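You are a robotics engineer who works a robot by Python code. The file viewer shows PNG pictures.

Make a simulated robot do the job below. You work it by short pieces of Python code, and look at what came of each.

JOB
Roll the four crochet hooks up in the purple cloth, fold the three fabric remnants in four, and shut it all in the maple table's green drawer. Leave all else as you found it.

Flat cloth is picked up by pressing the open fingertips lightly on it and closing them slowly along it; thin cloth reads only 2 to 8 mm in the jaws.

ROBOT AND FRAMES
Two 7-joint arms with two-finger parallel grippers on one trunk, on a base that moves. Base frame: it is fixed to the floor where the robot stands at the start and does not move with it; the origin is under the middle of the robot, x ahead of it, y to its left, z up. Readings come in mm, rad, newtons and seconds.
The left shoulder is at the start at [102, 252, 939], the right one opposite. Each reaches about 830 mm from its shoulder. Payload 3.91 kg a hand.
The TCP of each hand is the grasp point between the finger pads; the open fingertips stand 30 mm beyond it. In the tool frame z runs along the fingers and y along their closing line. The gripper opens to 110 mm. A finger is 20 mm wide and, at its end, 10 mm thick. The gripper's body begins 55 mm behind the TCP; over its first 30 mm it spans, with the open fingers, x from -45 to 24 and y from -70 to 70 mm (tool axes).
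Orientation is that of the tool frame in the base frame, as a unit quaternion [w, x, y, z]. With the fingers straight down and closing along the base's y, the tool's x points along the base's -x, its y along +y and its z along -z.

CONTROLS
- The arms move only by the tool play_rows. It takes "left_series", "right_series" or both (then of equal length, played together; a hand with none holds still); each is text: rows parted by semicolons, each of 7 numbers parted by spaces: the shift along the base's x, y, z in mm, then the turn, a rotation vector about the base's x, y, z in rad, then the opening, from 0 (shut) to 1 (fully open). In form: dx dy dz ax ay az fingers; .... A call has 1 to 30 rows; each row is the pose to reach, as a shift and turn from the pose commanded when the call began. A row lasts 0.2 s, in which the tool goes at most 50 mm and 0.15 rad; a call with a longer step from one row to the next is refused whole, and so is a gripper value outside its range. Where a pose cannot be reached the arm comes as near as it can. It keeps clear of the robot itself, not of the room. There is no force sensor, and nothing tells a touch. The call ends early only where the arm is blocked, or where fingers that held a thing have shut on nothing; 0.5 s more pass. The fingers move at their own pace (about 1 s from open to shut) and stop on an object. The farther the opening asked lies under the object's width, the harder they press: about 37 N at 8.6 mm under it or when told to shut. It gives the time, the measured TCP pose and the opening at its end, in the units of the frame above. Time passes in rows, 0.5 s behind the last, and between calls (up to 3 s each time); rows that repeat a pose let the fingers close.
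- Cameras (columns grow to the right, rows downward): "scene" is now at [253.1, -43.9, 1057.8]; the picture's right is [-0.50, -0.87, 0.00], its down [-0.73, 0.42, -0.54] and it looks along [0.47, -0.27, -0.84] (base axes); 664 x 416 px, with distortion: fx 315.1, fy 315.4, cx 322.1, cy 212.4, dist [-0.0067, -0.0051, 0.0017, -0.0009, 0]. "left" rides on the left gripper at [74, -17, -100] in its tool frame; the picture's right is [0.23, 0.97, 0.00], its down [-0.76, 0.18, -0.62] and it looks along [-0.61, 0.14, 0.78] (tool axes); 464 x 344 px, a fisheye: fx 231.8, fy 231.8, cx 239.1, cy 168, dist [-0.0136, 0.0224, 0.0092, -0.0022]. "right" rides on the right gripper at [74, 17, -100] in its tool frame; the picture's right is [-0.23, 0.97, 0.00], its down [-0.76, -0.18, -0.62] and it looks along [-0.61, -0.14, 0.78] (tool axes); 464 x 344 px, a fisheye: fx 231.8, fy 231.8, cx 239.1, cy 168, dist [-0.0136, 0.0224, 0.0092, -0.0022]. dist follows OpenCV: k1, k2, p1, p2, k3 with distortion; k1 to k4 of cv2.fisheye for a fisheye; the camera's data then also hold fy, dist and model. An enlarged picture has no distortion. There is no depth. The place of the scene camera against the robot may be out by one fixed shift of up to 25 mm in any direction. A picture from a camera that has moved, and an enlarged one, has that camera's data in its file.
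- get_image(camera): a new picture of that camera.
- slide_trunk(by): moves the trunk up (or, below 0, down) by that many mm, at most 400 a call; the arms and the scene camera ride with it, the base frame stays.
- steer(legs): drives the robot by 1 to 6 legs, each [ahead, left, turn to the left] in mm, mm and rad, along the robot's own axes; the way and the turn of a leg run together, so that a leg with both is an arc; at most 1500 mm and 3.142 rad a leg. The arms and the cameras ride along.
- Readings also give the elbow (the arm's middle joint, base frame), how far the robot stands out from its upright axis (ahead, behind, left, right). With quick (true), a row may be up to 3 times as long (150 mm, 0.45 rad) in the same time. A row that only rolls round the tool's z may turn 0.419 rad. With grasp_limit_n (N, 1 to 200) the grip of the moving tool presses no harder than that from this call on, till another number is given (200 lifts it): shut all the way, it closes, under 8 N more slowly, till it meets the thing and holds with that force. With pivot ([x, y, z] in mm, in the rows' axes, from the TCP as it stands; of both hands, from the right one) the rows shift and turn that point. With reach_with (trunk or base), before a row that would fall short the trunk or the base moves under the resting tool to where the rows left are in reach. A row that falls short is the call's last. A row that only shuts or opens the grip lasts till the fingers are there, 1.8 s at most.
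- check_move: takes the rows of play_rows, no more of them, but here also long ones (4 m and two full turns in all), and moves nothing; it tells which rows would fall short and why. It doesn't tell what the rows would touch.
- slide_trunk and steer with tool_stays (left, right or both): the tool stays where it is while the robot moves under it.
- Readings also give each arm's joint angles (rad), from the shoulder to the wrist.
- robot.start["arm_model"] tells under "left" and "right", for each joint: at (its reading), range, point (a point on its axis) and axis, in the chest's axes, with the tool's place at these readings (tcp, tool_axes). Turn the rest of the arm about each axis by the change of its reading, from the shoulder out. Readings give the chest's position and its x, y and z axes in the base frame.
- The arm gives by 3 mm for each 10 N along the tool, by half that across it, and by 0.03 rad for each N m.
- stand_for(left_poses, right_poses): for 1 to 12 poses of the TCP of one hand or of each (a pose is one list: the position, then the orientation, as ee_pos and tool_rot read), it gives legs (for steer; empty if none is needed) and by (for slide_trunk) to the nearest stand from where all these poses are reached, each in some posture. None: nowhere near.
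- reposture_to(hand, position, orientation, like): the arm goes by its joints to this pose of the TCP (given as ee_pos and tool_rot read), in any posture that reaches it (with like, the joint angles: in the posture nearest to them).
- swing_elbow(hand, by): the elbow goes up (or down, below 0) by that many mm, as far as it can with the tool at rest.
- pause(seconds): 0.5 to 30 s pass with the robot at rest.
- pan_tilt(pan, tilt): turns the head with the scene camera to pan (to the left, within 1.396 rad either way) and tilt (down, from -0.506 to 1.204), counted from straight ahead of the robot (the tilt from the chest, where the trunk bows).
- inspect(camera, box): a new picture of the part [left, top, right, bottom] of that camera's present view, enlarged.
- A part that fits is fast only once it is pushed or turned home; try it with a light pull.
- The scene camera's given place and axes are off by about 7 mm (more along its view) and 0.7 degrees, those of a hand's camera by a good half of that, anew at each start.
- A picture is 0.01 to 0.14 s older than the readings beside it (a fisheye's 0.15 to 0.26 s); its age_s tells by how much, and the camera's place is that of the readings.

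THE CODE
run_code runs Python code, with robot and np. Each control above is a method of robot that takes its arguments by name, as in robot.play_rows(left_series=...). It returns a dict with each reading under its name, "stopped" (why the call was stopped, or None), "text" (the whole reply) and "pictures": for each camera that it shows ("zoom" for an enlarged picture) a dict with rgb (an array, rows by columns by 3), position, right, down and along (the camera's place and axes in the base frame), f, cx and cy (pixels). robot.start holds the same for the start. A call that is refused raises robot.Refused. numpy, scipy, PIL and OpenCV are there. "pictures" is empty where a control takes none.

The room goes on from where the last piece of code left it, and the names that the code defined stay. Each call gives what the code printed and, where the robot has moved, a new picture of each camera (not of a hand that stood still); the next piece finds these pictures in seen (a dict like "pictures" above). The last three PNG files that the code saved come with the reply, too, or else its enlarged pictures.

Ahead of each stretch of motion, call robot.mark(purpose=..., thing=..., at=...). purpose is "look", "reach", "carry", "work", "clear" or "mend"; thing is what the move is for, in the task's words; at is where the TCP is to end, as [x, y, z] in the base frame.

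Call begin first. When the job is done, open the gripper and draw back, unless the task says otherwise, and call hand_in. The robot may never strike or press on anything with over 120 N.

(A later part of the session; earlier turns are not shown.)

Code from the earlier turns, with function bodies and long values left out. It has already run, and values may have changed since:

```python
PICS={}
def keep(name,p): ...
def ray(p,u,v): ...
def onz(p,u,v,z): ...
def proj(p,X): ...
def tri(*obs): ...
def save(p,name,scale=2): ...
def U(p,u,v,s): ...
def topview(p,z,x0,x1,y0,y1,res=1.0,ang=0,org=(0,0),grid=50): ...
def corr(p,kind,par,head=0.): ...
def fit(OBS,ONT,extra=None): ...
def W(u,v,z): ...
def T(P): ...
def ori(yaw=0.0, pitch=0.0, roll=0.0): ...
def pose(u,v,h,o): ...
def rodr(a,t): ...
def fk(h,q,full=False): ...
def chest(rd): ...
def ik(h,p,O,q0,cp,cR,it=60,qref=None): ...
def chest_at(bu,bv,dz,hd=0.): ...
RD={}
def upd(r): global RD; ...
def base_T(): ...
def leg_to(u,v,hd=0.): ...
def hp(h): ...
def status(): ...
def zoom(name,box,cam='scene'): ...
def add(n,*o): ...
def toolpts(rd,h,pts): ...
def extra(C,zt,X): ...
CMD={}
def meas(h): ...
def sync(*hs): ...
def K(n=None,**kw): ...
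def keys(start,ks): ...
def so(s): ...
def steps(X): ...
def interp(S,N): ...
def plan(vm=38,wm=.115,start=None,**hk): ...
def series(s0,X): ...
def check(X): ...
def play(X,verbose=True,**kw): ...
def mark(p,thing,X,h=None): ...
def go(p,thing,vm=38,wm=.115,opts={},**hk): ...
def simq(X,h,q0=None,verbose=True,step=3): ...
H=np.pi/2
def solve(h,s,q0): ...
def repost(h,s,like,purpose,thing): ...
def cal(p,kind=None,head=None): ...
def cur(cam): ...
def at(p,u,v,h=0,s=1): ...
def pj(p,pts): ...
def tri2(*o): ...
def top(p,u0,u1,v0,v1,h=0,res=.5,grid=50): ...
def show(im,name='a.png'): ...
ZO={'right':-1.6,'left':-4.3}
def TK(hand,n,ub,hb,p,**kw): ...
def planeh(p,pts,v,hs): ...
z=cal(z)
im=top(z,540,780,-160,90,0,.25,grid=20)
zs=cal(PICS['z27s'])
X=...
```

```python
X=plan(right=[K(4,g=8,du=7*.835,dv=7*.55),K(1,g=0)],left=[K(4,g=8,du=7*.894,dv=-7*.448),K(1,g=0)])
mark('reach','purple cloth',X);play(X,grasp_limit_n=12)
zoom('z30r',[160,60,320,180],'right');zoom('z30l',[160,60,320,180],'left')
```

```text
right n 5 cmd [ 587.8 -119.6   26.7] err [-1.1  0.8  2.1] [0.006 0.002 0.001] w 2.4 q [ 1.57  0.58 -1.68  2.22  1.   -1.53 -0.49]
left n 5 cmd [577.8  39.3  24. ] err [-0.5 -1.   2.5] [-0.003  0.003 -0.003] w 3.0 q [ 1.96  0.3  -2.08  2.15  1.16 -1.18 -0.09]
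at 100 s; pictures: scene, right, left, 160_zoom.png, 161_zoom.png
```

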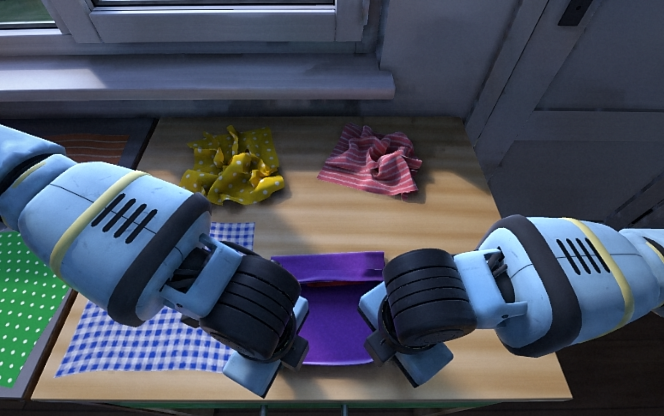

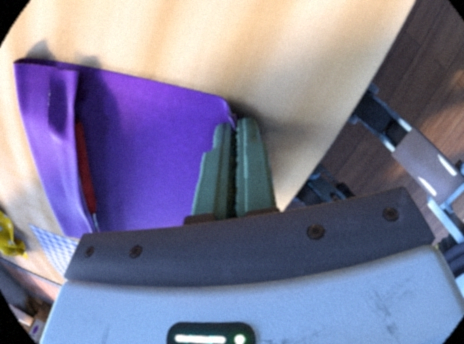

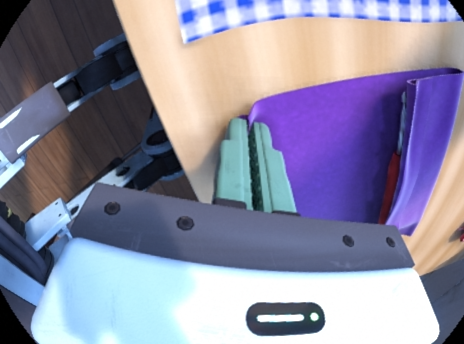

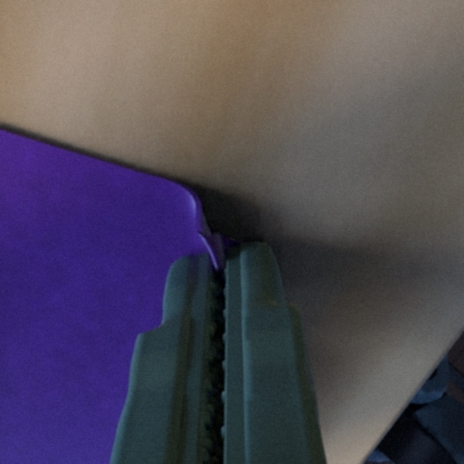

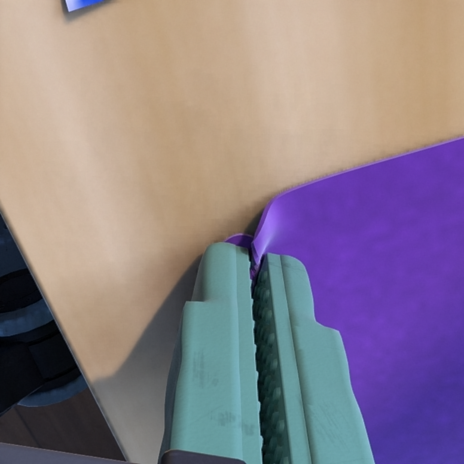

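```python
ca,sa=np.cos(.06),np.sin(.06)
O={'right':np.array([699.,-113.]),'left':np.array([689.5,45.])}
def FK(h,n,x,z,p):
    P=O[h]+x*np.array([ca,sa]);return TK(h,n,P[0],z,p,v=P[1])
path=[(2,-100,38,0),(2,-66,78,0),(2,-8,100,0),(2,44,86,-.1),(2,77,50,-.22),(2,84,22,-.32),(2,85,8,-.35)]
X=plan(**{h:[FK(h,*p) for p in path] for h in('right','left')})
check(X);mark('work','purple cloth',X);play(X)
zoom('z31r',[140,40,340,200],'right');zoom('z31l',[140,40,340,200],'left');zoom('z31s',[250,205,420,311])
```

```text
14 rows: every row is in reach
right n 14 cmd [ 794.1 -107.9   34.6] err [-1.   0.4  0.2] [0.004 0.003 0.002] w 2.4 q [ 1.7   0.25 -1.48  1.12  1.51 -1.63 -1.29]
left n 14 cmd [784.6  50.1  31.9] err [-0.9 -0.  -0.1] [-0.002  0.002 -0.003] w 2.4 q [ 1.89  0.18 -1.88  1.11  1.85 -1.4  -1.16]
at 103 s; pictures: scene, right, left, 165_zoom.png, 166_zoom.png, 167_zoom.png
```

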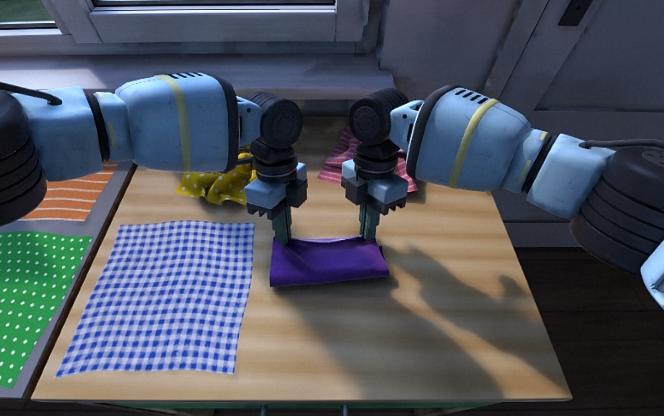

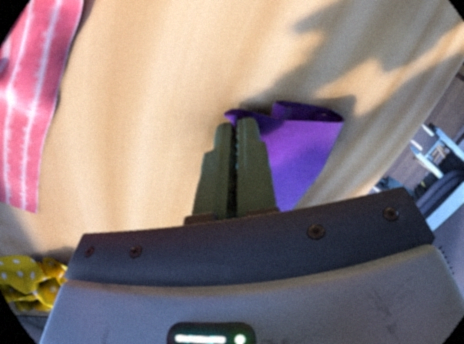

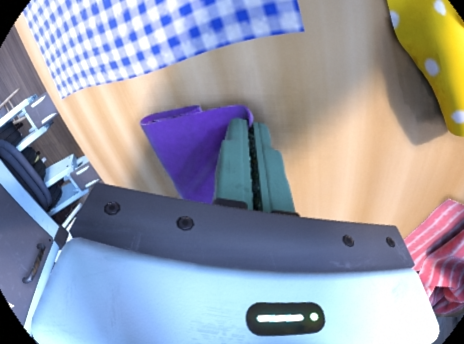

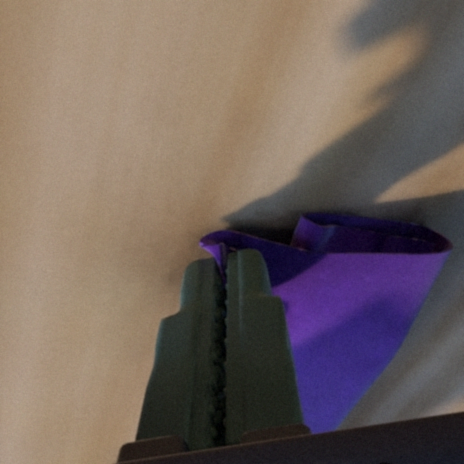

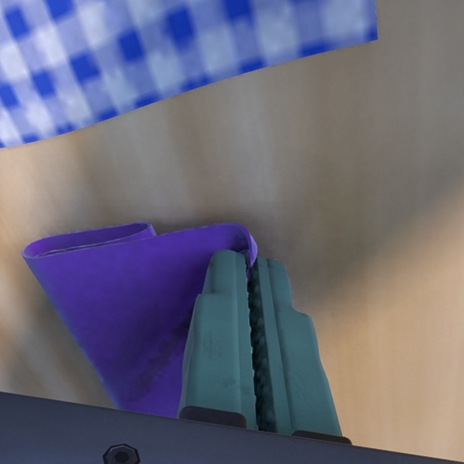

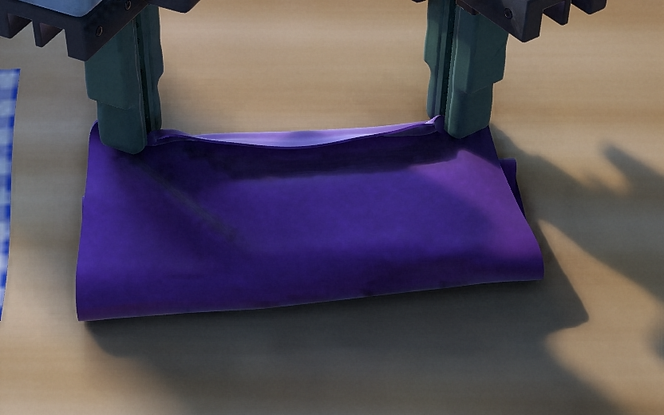

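```python
X=plan(**{h:[K(1,g=13),FK(h,2,92,5.5,-.12),FK(h,4,120,4.5,-.05),FK(h,2,126,30,0)] for h in('right','left')})
check(X);mark('clear','purple cloth',X);play(X)
zoom('z32r',[180,40,400,220],'right');zoom('z32l',[80,40,300,220],'left');zoom('z32s',[250,205,420,311])
```

```text
9 rows: every row is in reach
right n 9 cmd [ 824.8 -105.4   58.4] err [-0.7 -0.3  0.3] [ 0.005 -0.001 -0.002] w 13.4 q [ 1.76  0.34 -1.52  1.36  1.29 -1.46 -1.12]
left n 9 cmd [815.3  52.6  55.7] err [-0.7 -0.2 -0.3] [-0.003 -0.003  0.   ] w 13.4 q [ 2.01  0.26 -1.93  1.37  1.59 -1.19 -0.93]
at 105 s; pictures: scene, right, left, 171_zoom.png, 172_zoom.png, 173_zoom.png
```

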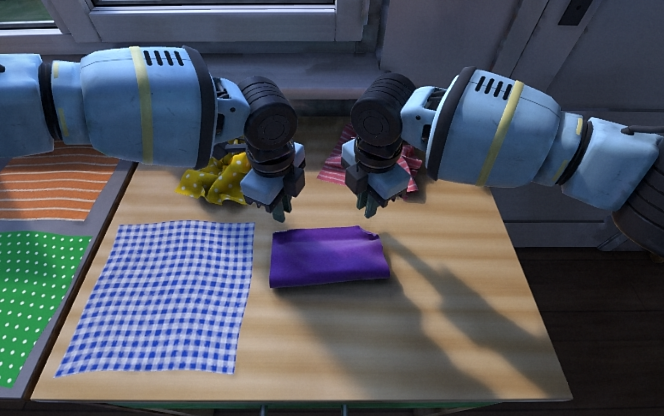

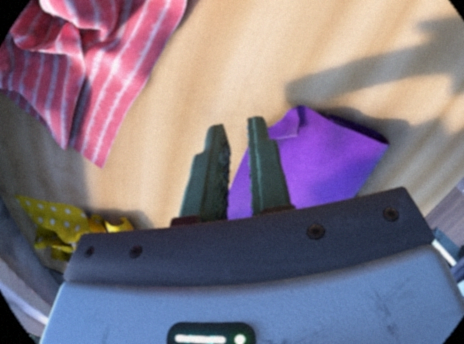

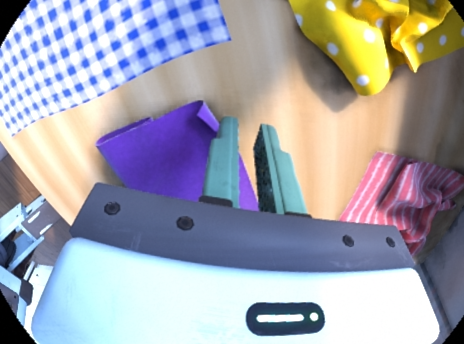

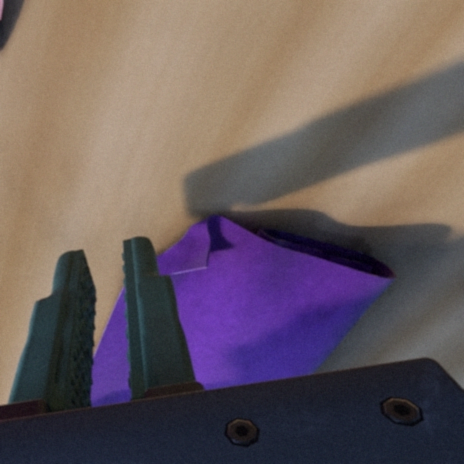

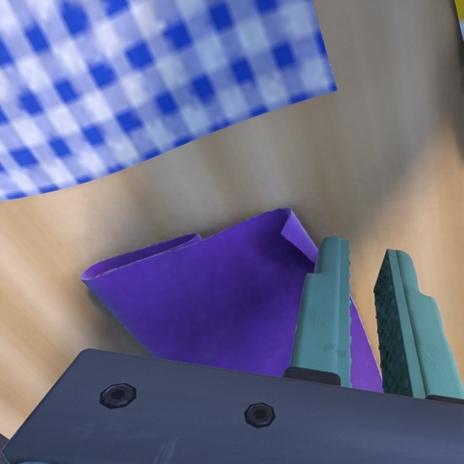

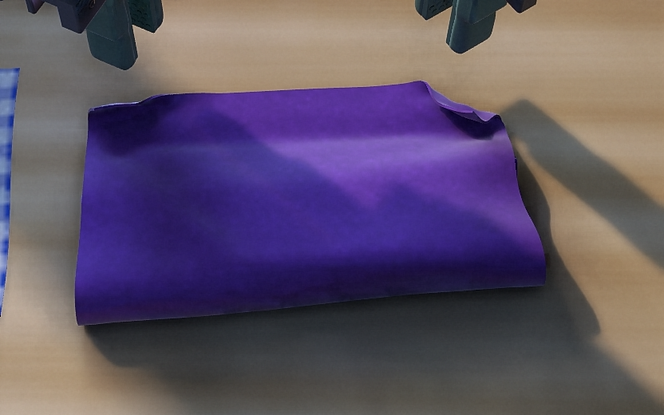

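```python
zs=cal(PICS['z32s']);print('near',at(zs,77,323,5),at(zs,330,302,6),at(zs,545,285,5),'end',at(zs,165,94,0),at(zs,420,81,0),'slope foot',at(zs,330,143,2))
X=plan(right=[K(4,u=760,v=-72,h=78,yaw=1.85,g=65),K(3,u=723,v=-52,h=62,yaw=H+.06,g=84),K(3,h=32)],left=[K(4,u=790,v=150,h=105,yaw=-1.8),K(3,u=760,v=230,h=135,yaw=-1.6),K(3,u=750,v=260,h=140,yaw=-H)])
check(X);mark('reach','purple cloth with the crochet hooks',X,'right');play(X)
zoom('z33r',[130,20,350,220],'right');zoom('z33s',[250,205,420,311])
```

```text
near [683.9  61.6   5. ] [692.8 -45.1   6. ] [ 701.  -137.4    5. ] end [801.3  31.4  -0. ] [808.7 -91.3  -0. ] slope foot [773. -47.   2.]
10 rows: every row is in reach
right n 10 cmd [723. -52.  32.] err [-0.9 -0.7  0.4] [ 0.005  0.006 -0.001] w 84.0 q [ 1.63  0.32 -1.53  1.67  1.13 -1.51 -0.28]
left n 10 cmd [750. 260. 140.] err [-0.6 -0.1 -0.4] [-0.001  0.001 -0.003] w 13.4 q [ 2.25  0.92 -1.99  1.9   1.58 -1.27 -0.62]
at 108 s; pictures: scene, right, left, 177_zoom.png, 178_zoom.png
```

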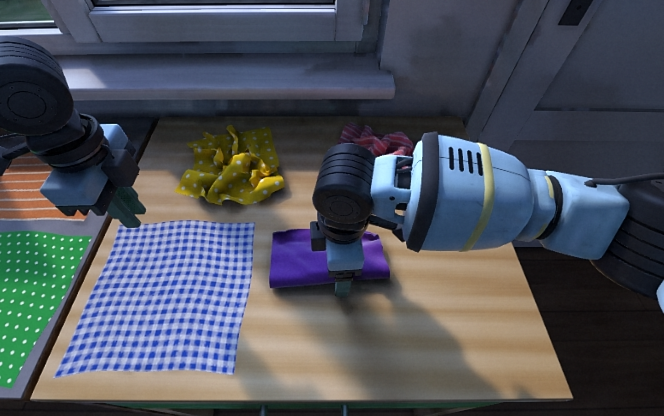

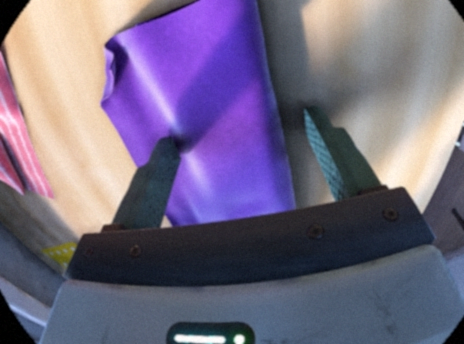

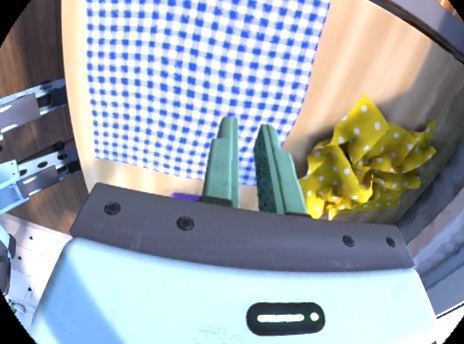

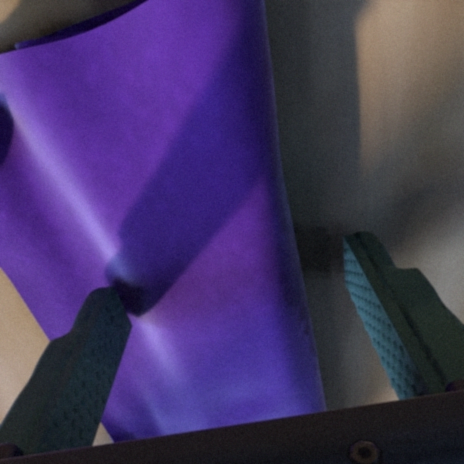

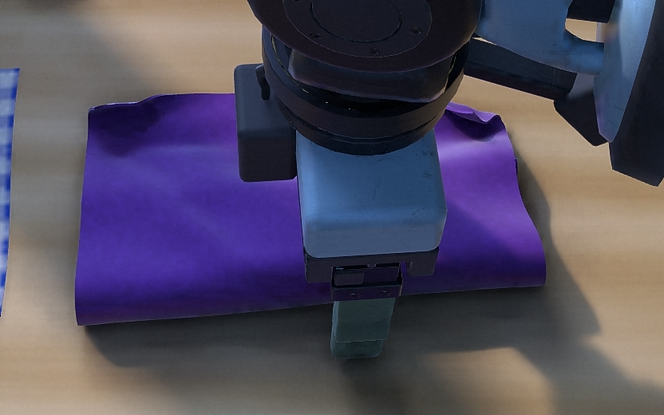

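```python
X=plan(right=[K(2,h=31,u=724.5,g=70),K(5,g=48),K(1,g=0)])
mark('reach','purple cloth with the crochet hooks',X);play(X,grasp_limit_n=6)
zoom('z34r',[130,0,350,220],'right');zoom('z34s',[250,205,420,311])
```

```text
right n 8 cmd [724.5 -52.   31. ] err [-0.6 -0.5  0.5] [ 0.005  0.004 -0.   ] w 43.6 q [ 1.64  0.32 -1.54  1.67  1.15 -1.5  -0.27]
at 112 s; pictures: scene, right, 181_zoom.png, 182_zoom.png
```

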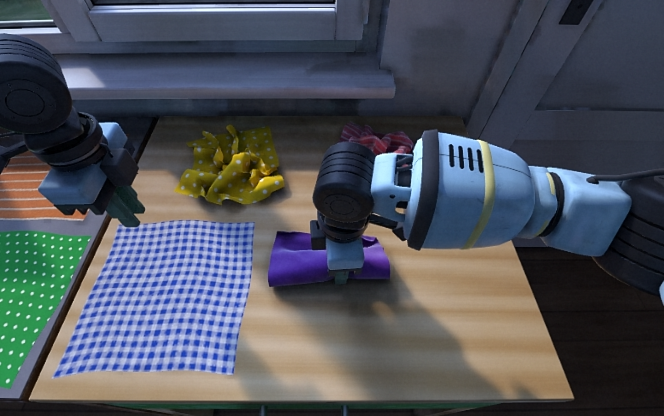

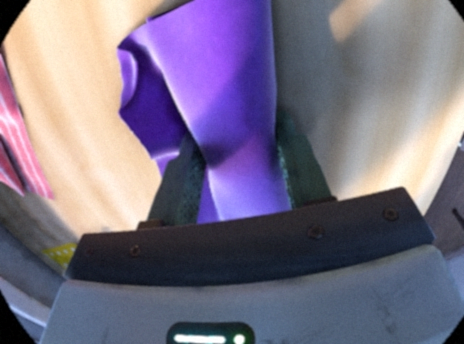

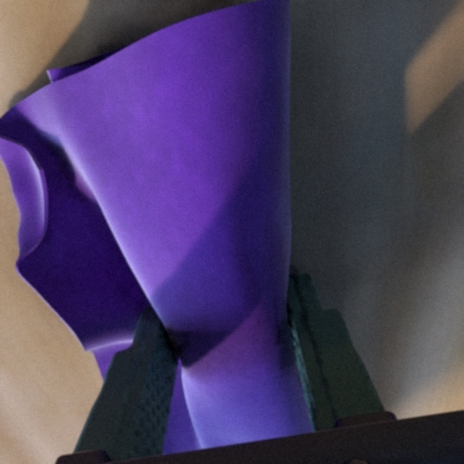

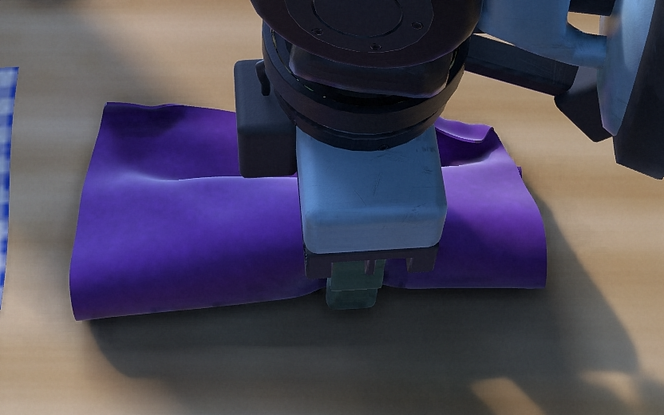

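```python
X=plan(right=[K(4,h=85,u=722),K(7,u=700,v=-150,h=105,yaw=.85),K(7,u=680,v=-228,h=100,yaw=0)])
check(X);mark('work','purple cloth with the crochet hooks',X);play(X)
zoom('z35r',[110,0,370,220],'right');zoom('z35s',[380,180,580,380])
```

```text
18 rows: every row is in reach
STOPPED time_s: 116.0
left_ee_pos: [791.3, -58.8, 861.5]
left_tool_rot: [0.0, 0.836, 0.549, 0.0]
left_grip_width: 13.4
left_joint angles: [2.269, 0.915, -2.016, 1.904, 1.593, -1.26, -0.616]
left_elbow: [701.1, 221.0, 1145.1]
right_ee_pos: [532.8, -478.8, 822.7]
right_tool_rot: [-0.001, 0.202, 0.979, -0.002]
right_grip_width: 30.0
right_joint angles: [1.518, 0.866, -1.253, 2.142, 1.213, -1.663, 1.208]
right_elbow: [298.9, -678.9, 995.9]
right joints allow a turn about the tool's z of: [1.92, -4.189]
trunk travel left (down, up): [-378.0, 137.0]
robot x, y, heading: [236.7, -122.4, -0.404]
stands out: [540.0, 300.0, 580.0, 560.0]
chest position: [284.5, -143.1, 1123.1]
chest axes: [[0.8061, -0.3447, -0.4811], [0.3931, 0.9195, -0.0001], [0.4424, -0.189, 0.8767]]
head pan, tilt: [-0.002, 0.949]
stopped in row 18 (right hand): the held thing left the tool; the commanded pose is now the measured one
at 118 s; pictures: scene, right, 186_zoom.png, 187_zoom.png
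```

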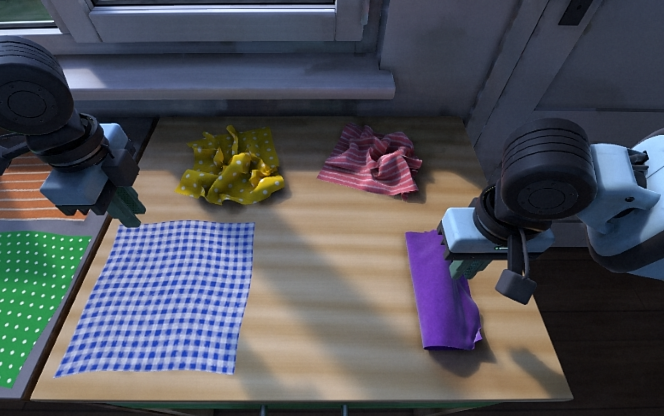

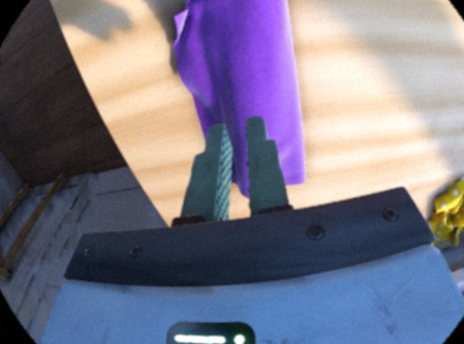

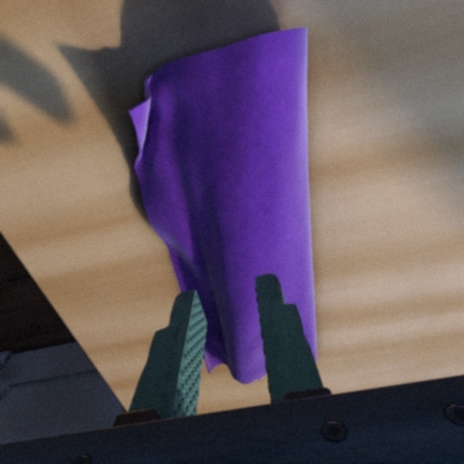

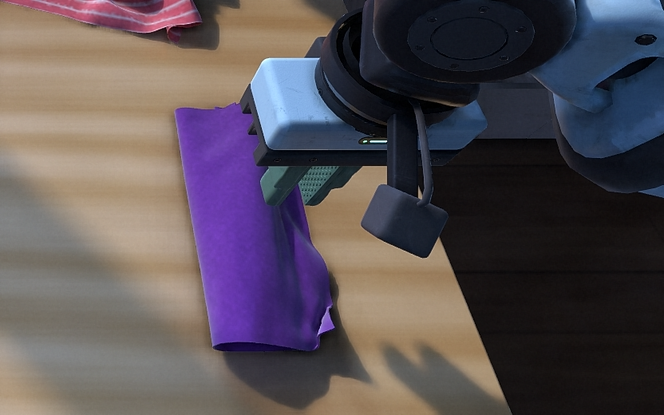

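```python
status()
zoom('z36a',[405,300,505,365]);zoom('z36b',[390,215,490,280]);zoom('z36c',[160,0,320,120],'right')
```

```text
t 116.0 stopped stopped in row 18 (right hand): the held thing left the tool; the commanded pose is now the measured one base [265.836 -18.436   0.004] chest [284.5, -143.1, 1123.1] out [540.0, 300.0, 580.0, 560.0]
left [749.7 260.  139.5] yaw,pitch,roll [-1.571 -0.    -0.   ] w 13.4 q [2.269, 0.915, -2.016, 1.904, 1.593, -1.26, -0.616] elb [ 556.  481. 1145.]
right [ 679.  -228.1  100.7] yaw,pitch,roll [ 0.001 -0.001 -0.004] w 30.0 q [1.518, 0.866, -1.253, 2.142, 1.213, -1.663, 1.208] elb [ 544. -505.  996.]
at 118 s; pictures: 189_zoom.png, 190_zoom.png, 191_zoom.png
```

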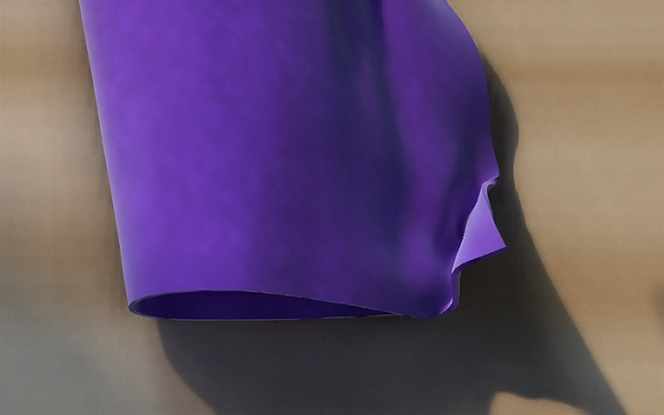

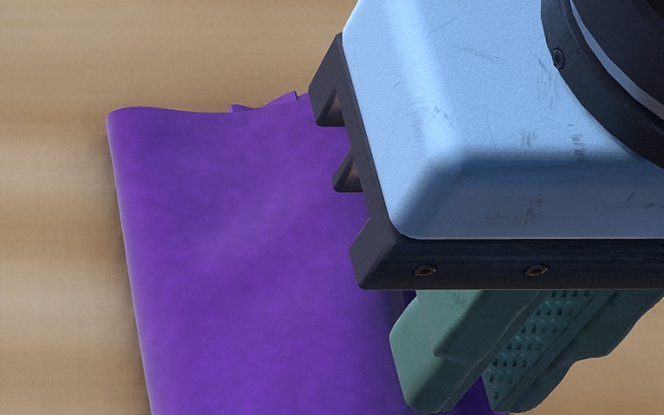

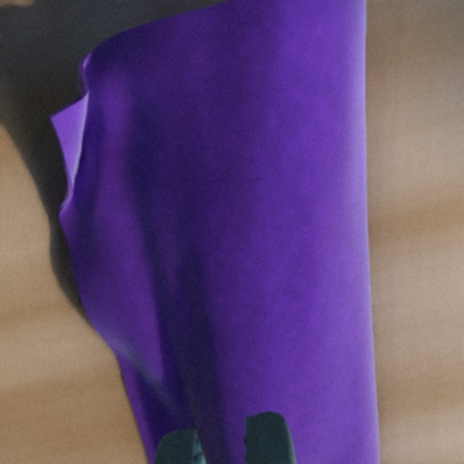

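```python
CMD['right'][6]=30
X=plan(right=[K(9,u=590,v=-232,h=68,pitch=1.0,g=90)])
check(X);simq(X,'right');mark('look','purple cloth with the crochet hooks',X);play(X)
zoom('z37r',[140,0,340,170],'right');zoom('z37s',[370,215,530,365])
```

```text
9 rows: right hand would fall short: row 5, 6, 7, 8, 9 (row 5: joint 4 at its end (1 is at the shoulder); short by 7.0 mm and 0.07 rad; the last pose is in reach with the trunk moved by 50.0 mm; with reach_with the robot looks for a place from which the rows are in reach)
0 [ 679.04 -228.1   100.7     0.     -0.     -0.  ] [ 1.52  0.86 -1.25  2.14  1.21 -1.66  1.21] elb [ 544. -504.  996.] 
3 [ 649.36 -229.4    89.8     0.      0.33   -0.  ] [ 1.41  0.97 -1.34  2.42  0.76 -1.57  1.39] elb [ 510. -527.  988.] 
4 [ 639.47 -229.83   86.17    0.      0.44   -0.  ] [ 1.36  0.99 -1.38  2.48  0.56 -1.57  1.44] elb [ 498. -531.  981.] BAD 3 0.01
5 [ 629.57 -230.27   82.53    0.      0.56   -0.  ] [ 1.27  1.   -1.41  2.48  0.35 -1.57  1.47] elb [ 484. -533.  969.] BAD 20 0.05
6 [ 619.68 -230.7    78.9     0.      0.67   -0.  ] [ 1.17  1.   -1.44  2.48  0.12 -1.56  1.5 ] elb [ 467. -534.  956.] BAD 33 0.07
7 [ 609.79 -231.13   75.27    0.      0.78   -0.  ] [ 1.08  1.01 -1.48  2.48 -0.13 -1.56  1.53] elb [ 450. -536.  945.] BAD 37 0.08
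8 [ 599.89 -231.57   71.63    0.      0.89   -0.  ] [ 1.    1.01 -1.54  2.48 -0.38 -1.55  1.56] elb [ 434. -536.  936.] BAD 34 0.08
9 [ 590. -232.   68.    0.    1.   -0.] [ 0.93  1.01 -1.6   2.48 -0.61 -1.55  1.61] elb [ 420. -536.  929.] BAD 23 0.05
right n 9 cmd [ 590. -232.   68.] err [46.7  2.1 17. ] [-0.001 -0.518  0.005] w 63.0 q [ 1.32  1.   -1.38  2.51  0.49 -1.57  1.46]
at 119 s; pictures: scene, right, 194_zoom.png, 195_zoom.png
```

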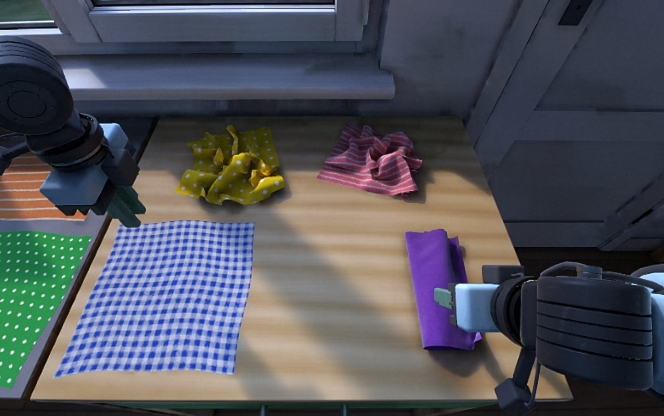

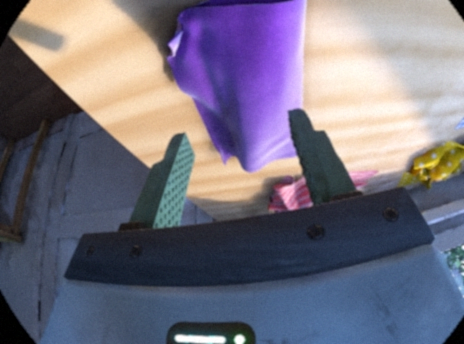

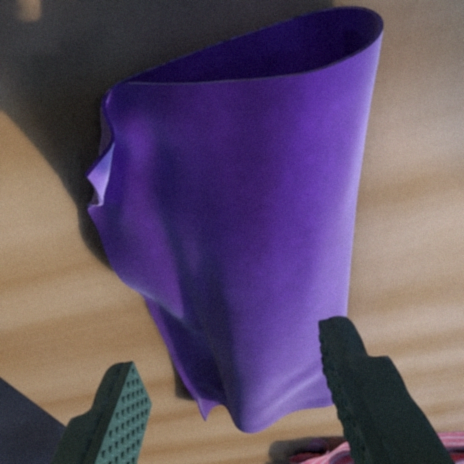

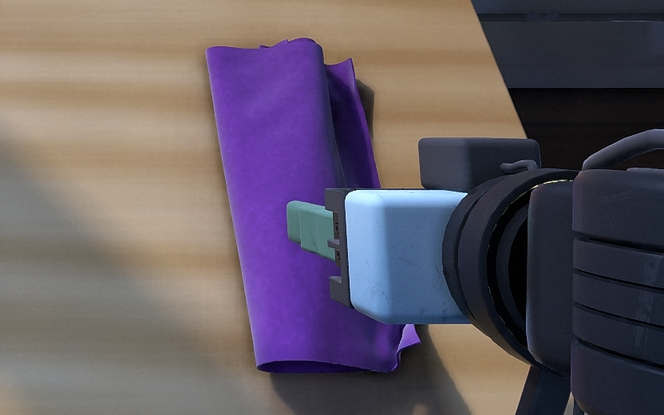

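```python
print(RD['text'][-500:])
_play=play
def reach_ok(X):
    n=len(next(iter(X.values())))-1
    idx=np.unique(np.round(np.linspace(1,n,min(n,30))).astype(int))
    t=robot.check_move(**{h+'_series':series(CMD[h],X[h][idx]) for h in X})['text']
    if 'every row is in reach' in t and 'short' not in t: return True
    print('CHECK:',t[:900]);return False
def run(p,thing,X,h=None,**kw):
    if not reach_ok(X): raise SystemExit('not played')
    mark(p,thing,X,h);ok=_play(X,**kw)
    for hh in X:
        e=meas(hh)-CMD[hh]
        if np.linalg.norm(e[:3])>8: print('OFF',hh,RD['text'][-400:])
    return ok
z=cal(PICS['z37s']);zz=cal(PICS['z37r'])
show(np.hstack([top(z,560,820,-320,-140,5,.33,20),top(zz,560,820,-320,-140,5,.33,20)]))
```

```text
hand out of reach, approached as far as the arm can: row 5 (row 5: joint 4 at its end (1 is at the shoulder); short by 7.0 mm and 0.07 rad)
right joints allow a turn about the tool's z of: [2.967, -5.061]
trunk travel left (down, up): [-378.0, 137.0]
robot x, y, heading: [236.7, -122.4, -0.404]
stands out: [540.0, 300.0, 580.0, 580.0]
chest position: [284.1, -143.1, 1123.1]
chest axes: [[0.8063, -0.3446, -0.4808], [0.393, 0.9195, 0.0001], [0.442, -0.189, 0.8769]]
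head pan, tilt: [-0.002, 0.949]
at 119 s; pictures: a.png
```

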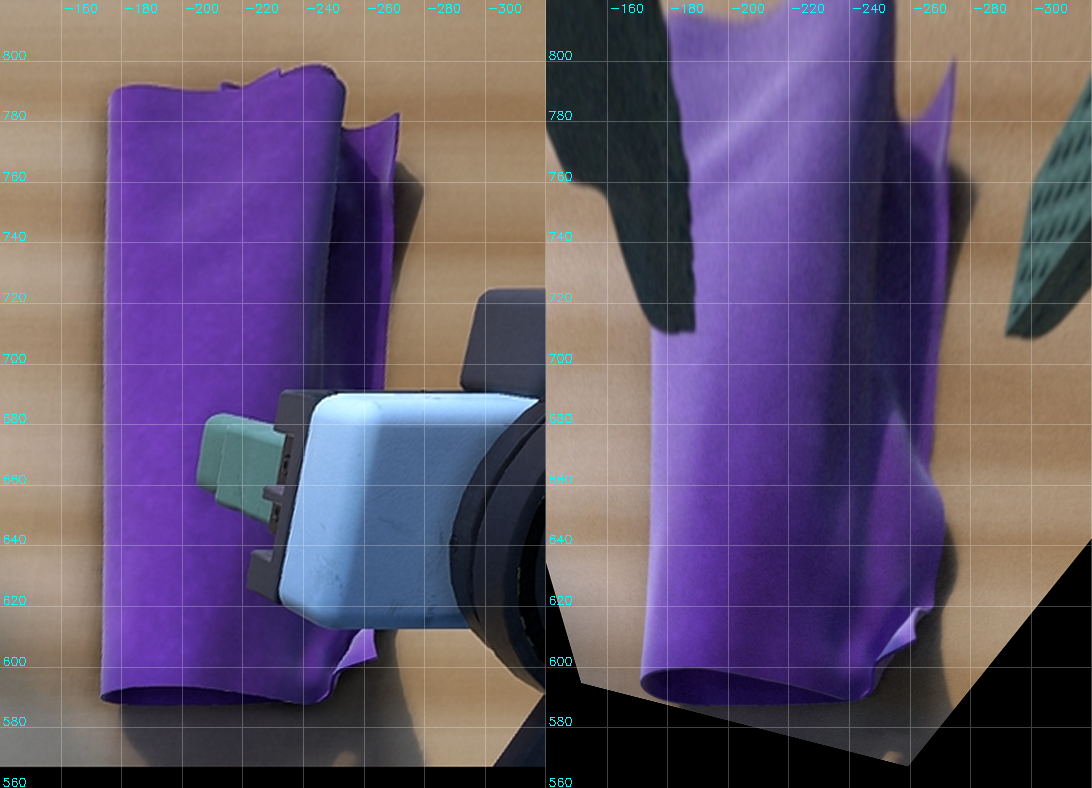

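```python
sync('right');CMD['right'][6]=63
X=plan(right=[K(5,u=680,v=-207,h=72,pitch=0,yaw=0,roll=0,g=78)])
run('mend','purple cloth with the crochet hooks',X)
zoom('z38r',[110,0,370,220],'right')
```

```text
right n 5 cmd [ 680. -207.   72.] err [ 0.   0.3 -0.4] [ 0.005  0.001 -0.006] w 78.0 q [ 1.47  0.79 -1.29  2.09  1.13 -1.64  1.23]
at 120 s; pictures: scene, right, 199_zoom.png
```

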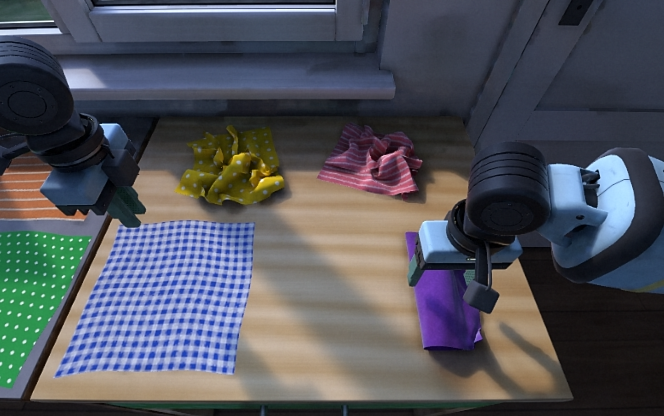

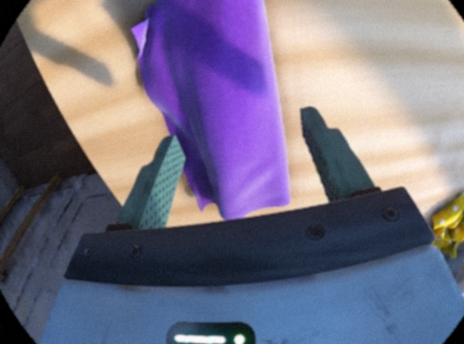

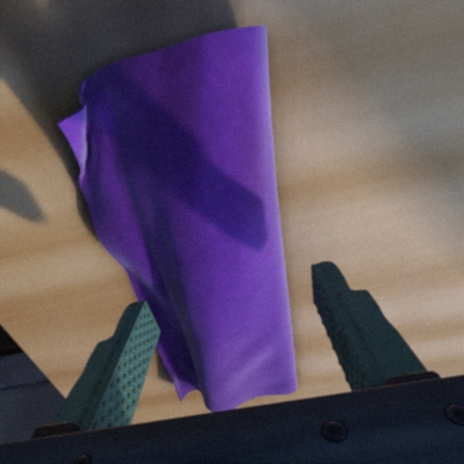

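```python
X=plan(right=[K(3,u=698,v=-210.5,h=40,g=86),K(2,h=27.8),K(5,g=110,v=-226)])
run('mend','purple cloth with the crochet hooks',X)
zoom('z39r',[90,0,390,220],'right');zoom('z39s',[370,215,530,365])
```

```text
right n 10 cmd [ 698.  -226.    27.8] err [0.2 0.6 1. ] [ 0.007  0.008 -0.009] w 109.6 q [ 1.43  0.81 -1.33  1.98  1.07 -1.53  1.13]
at 124 s; pictures: scene, right, 203_zoom.png, 204_zoom.png
```

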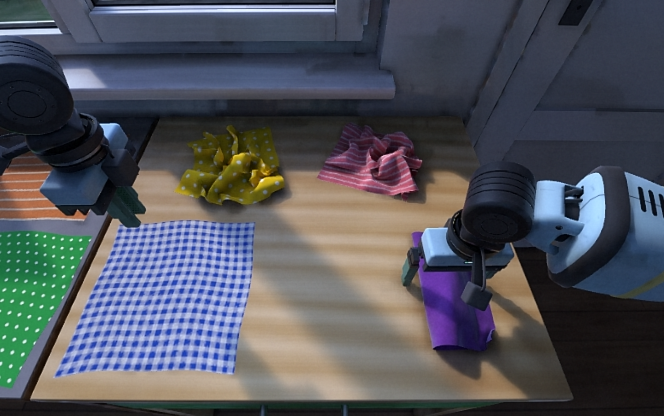

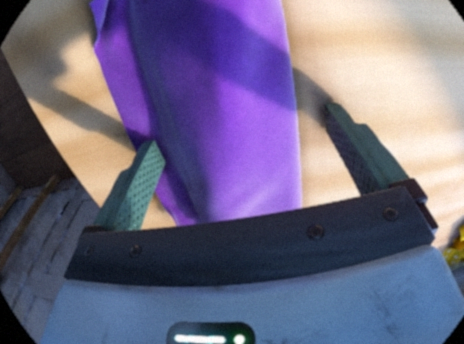

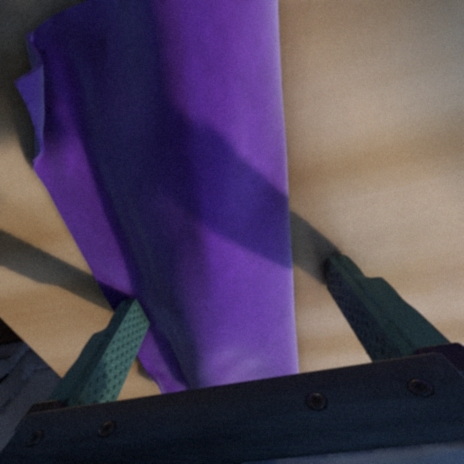

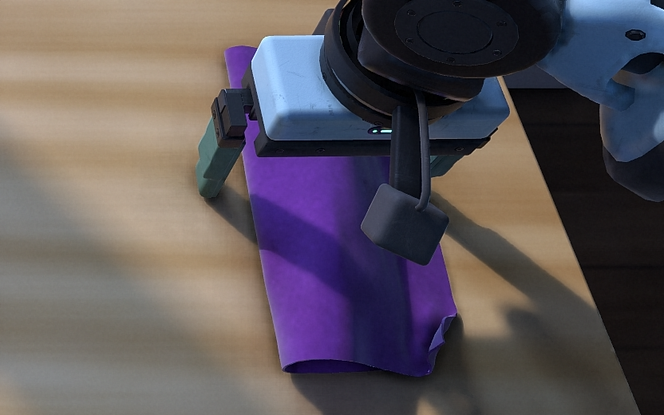

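```python
zs=cal(PICS['z39s']);print(at(zs,282,365,5),at(zs,225,50,5),at(zs,457,315,0))
X=plan(right=[K(2,h=52,g=100,v=-224),K(2,u=686,v=-217,g=76,h=52),K(3,h=30.3),K(7,g=34),K(1,g=0)])
run('mend','purple cloth with the crochet hooks',X,grasp_limit_n=18)
zoom('z40r',[110,0,370,220],'right');zoom('z40s',[370,215,530,365])
```

```text
[ 591.3 -186.7    5. ] [ 788.8 -188.9    5. ] [ 618.6 -291.    -0. ]
right n 15 cmd [ 686.  -217.    30.3] err [ 0.2  0.3 -0.1] [ 0.007  0.002 -0.008] w 30.8 q [ 1.42  0.8  -1.32  2.01  1.06 -1.55  1.16]
at 129 s; pictures: scene, right, 208_zoom.png, 209_zoom.png
```

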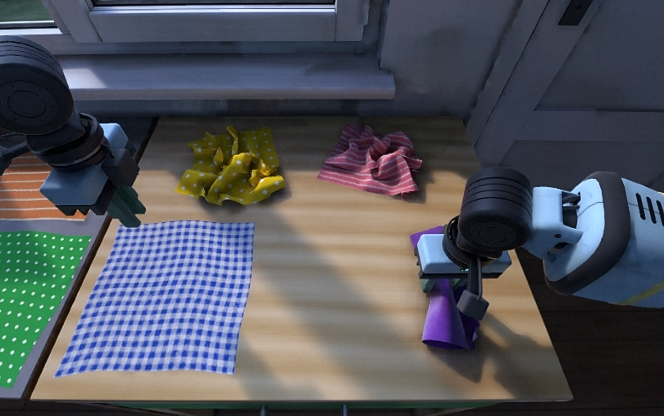

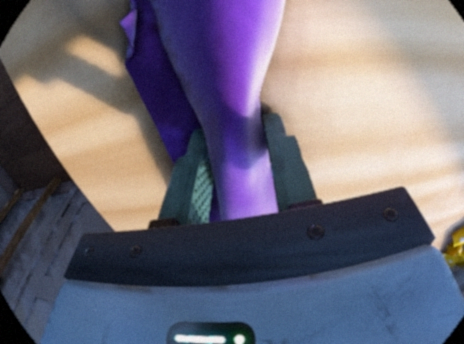

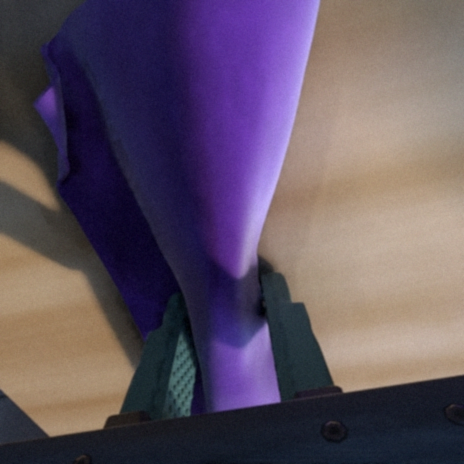

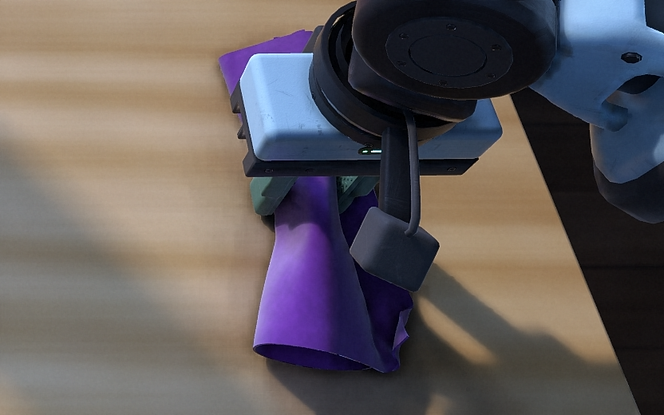

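```python
X=plan(right=[K(5,h=92,v=-222)])
run('work','purple cloth with the crochet hooks',X)
zoom('z41r',[110,0,370,220],'right');zoom('z41s',[390,215,570,385]);zoom('z41l',[100,100,300,260],'left')
```

```text
right n 5 cmd [ 686. -222.   92.] err [ 0.  -0.4 -0.4] [ 0.009  0.005 -0.003] w 16.8 q [ 1.51  0.84 -1.27  2.11  1.19 -1.65  1.19]
at 131 s; pictures: scene, right, 213_zoom.png, 214_zoom.png, 215_zoom.png
```

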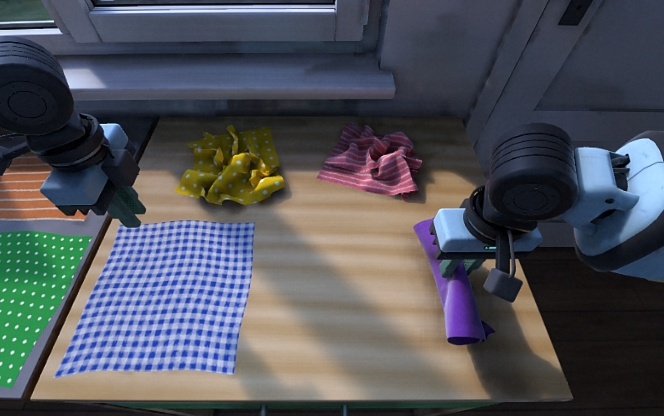

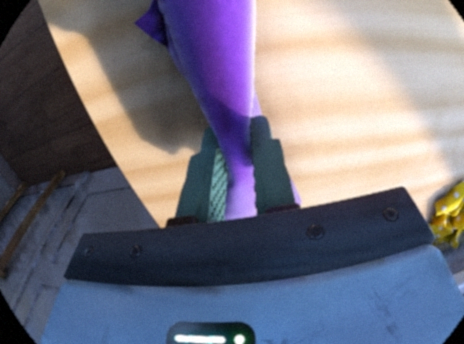

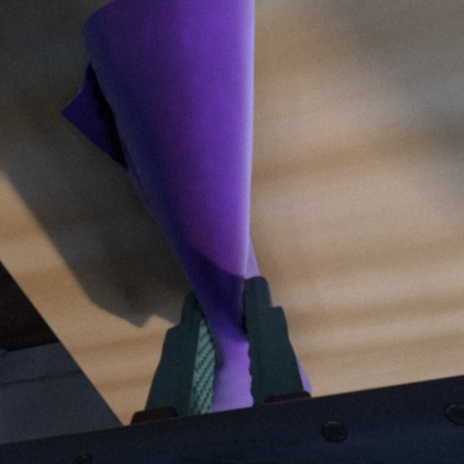

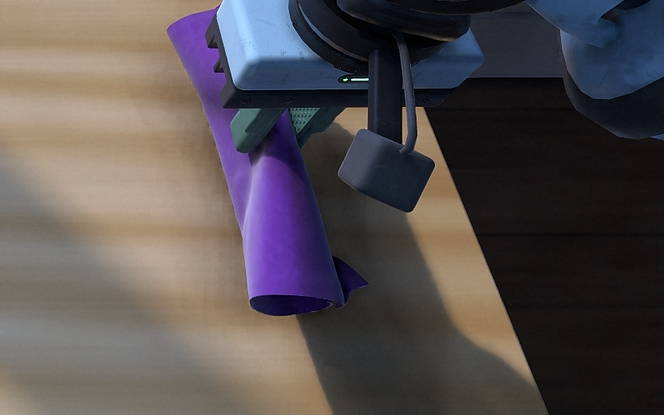

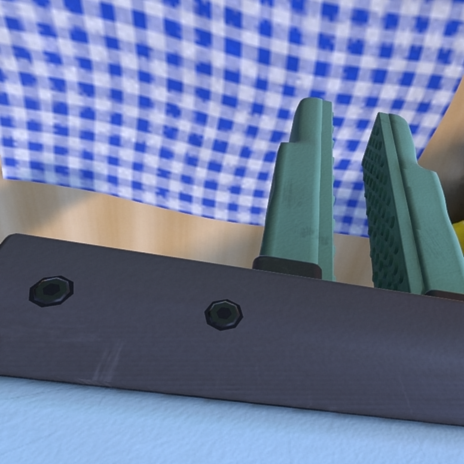

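```python
zs=cal(PICS['z41s']);zr=cal(PICS['z41r'])
print('corner',tri2((zs,368,285),(zr,62,113)))
zoom('z42s',[435,305,510,360]);zoom('z42t',[395,200,470,260])
print([at(zs,250,303,h) for h in(30,45,60)],[at(zs,167,30,h) for h in(20,40,60)])
```

```text
corner (array([ 603.5, -269.4,   39.4]), array([0.2, 0.2]))
[array([ 595.8, -202. ,   30. ]), array([ 592.2, -196.4,   45. ]), array([ 588.6, -190.7,   60. ])] [array([ 792.1, -188.9,   20. ]), array([ 779.2, -182. ,   40. ]), array([ 766.2, -175.2,   60. ])]
at 131 s; pictures: 217_zoom.png, 218_zoom.png
```

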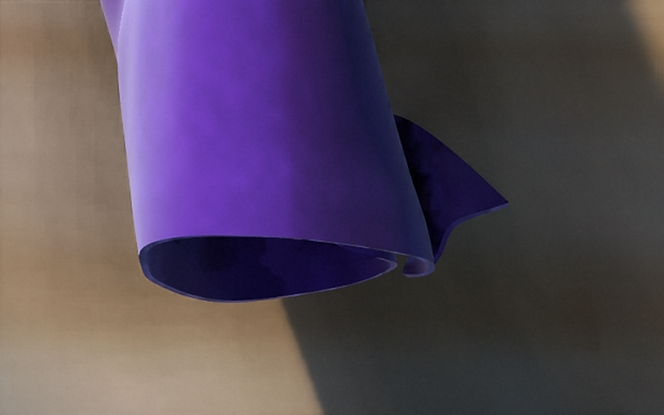

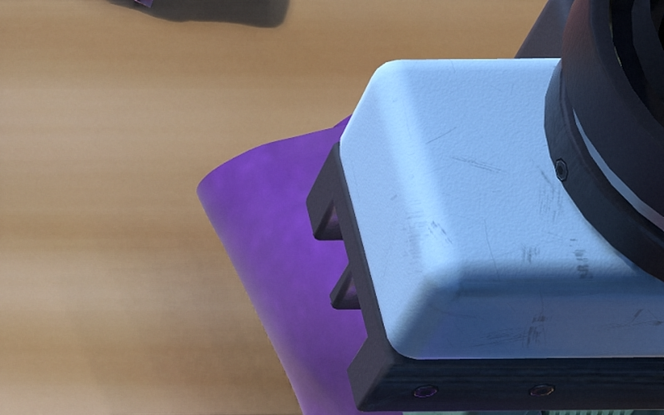

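```python
def RK(n,vt,ht,r,p): return K(n,v=vt-30*np.sin(r),h=ht+30*np.cos(r)+ZO['right'],roll=r,pitch=p)
X=plan(right=[RK(3,-218,54,.3,.14),RK(3,-256,41,.5,.14),RK(3,-292,26,.6,.12),RK(3,-316,14,.6,.06)])
run('work','purple cloth with the crochet hooks',X)
zoom('z43r',[110,0,370,220],'right');zoom('z43s',[420,215,600,385])
```

```text
right n 12 cmd [ 686.  -332.9   37.2] err [0.2 0.4 0.7] [0.001 0.004 0.   ] w 16.2 q [ 1.13  1.27 -1.08  1.88  1.77 -0.91  0.35]
at 136 s; pictures: scene, right, 221_zoom.png, 222_zoom.png
```

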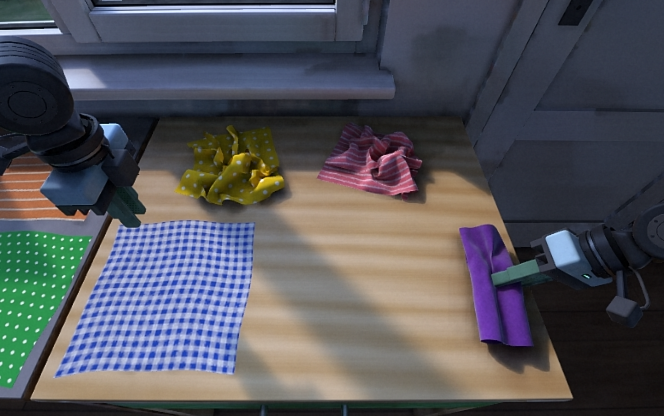

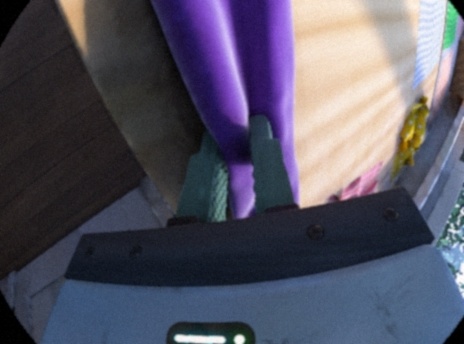

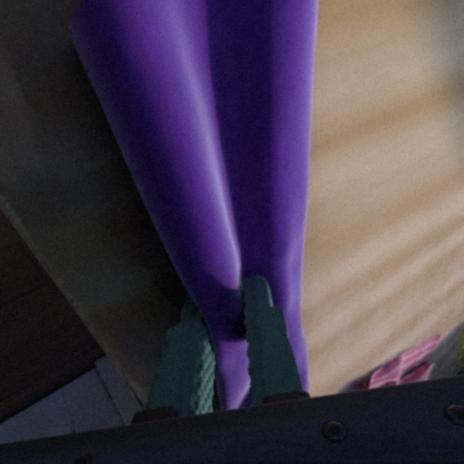

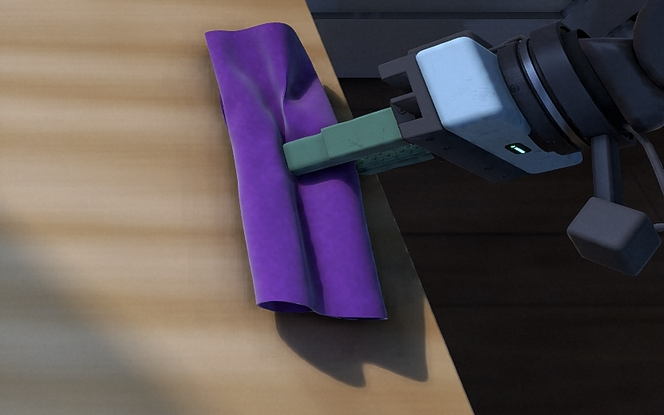

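```python
X=plan(right=[K(2,g=27,dh=3,dv=2),K(3,dv=-26,dh=28,g=30),K(4,dv=-30,dh=60,roll=.3,du=-30)])
run('clear','purple cloth with the crochet hooks',X)
zoom('z44r',[150,0,410,220],'right');zoom('z44s',[420,215,600,385]);zoom('z44t',[465,310,545,365])
```

```text
right n 9 cmd [ 656.  -386.9  128.2] err [ 0.6 -0.3 -0.5] [ 0.007  0.008 -0.009] w 30.2 q [ 1.25  1.49 -0.98  2.14  1.6  -1.18  0.59]
at 142 s; pictures: scene, right, 226_zoom.png, 227_zoom.png, 228_zoom.png
```

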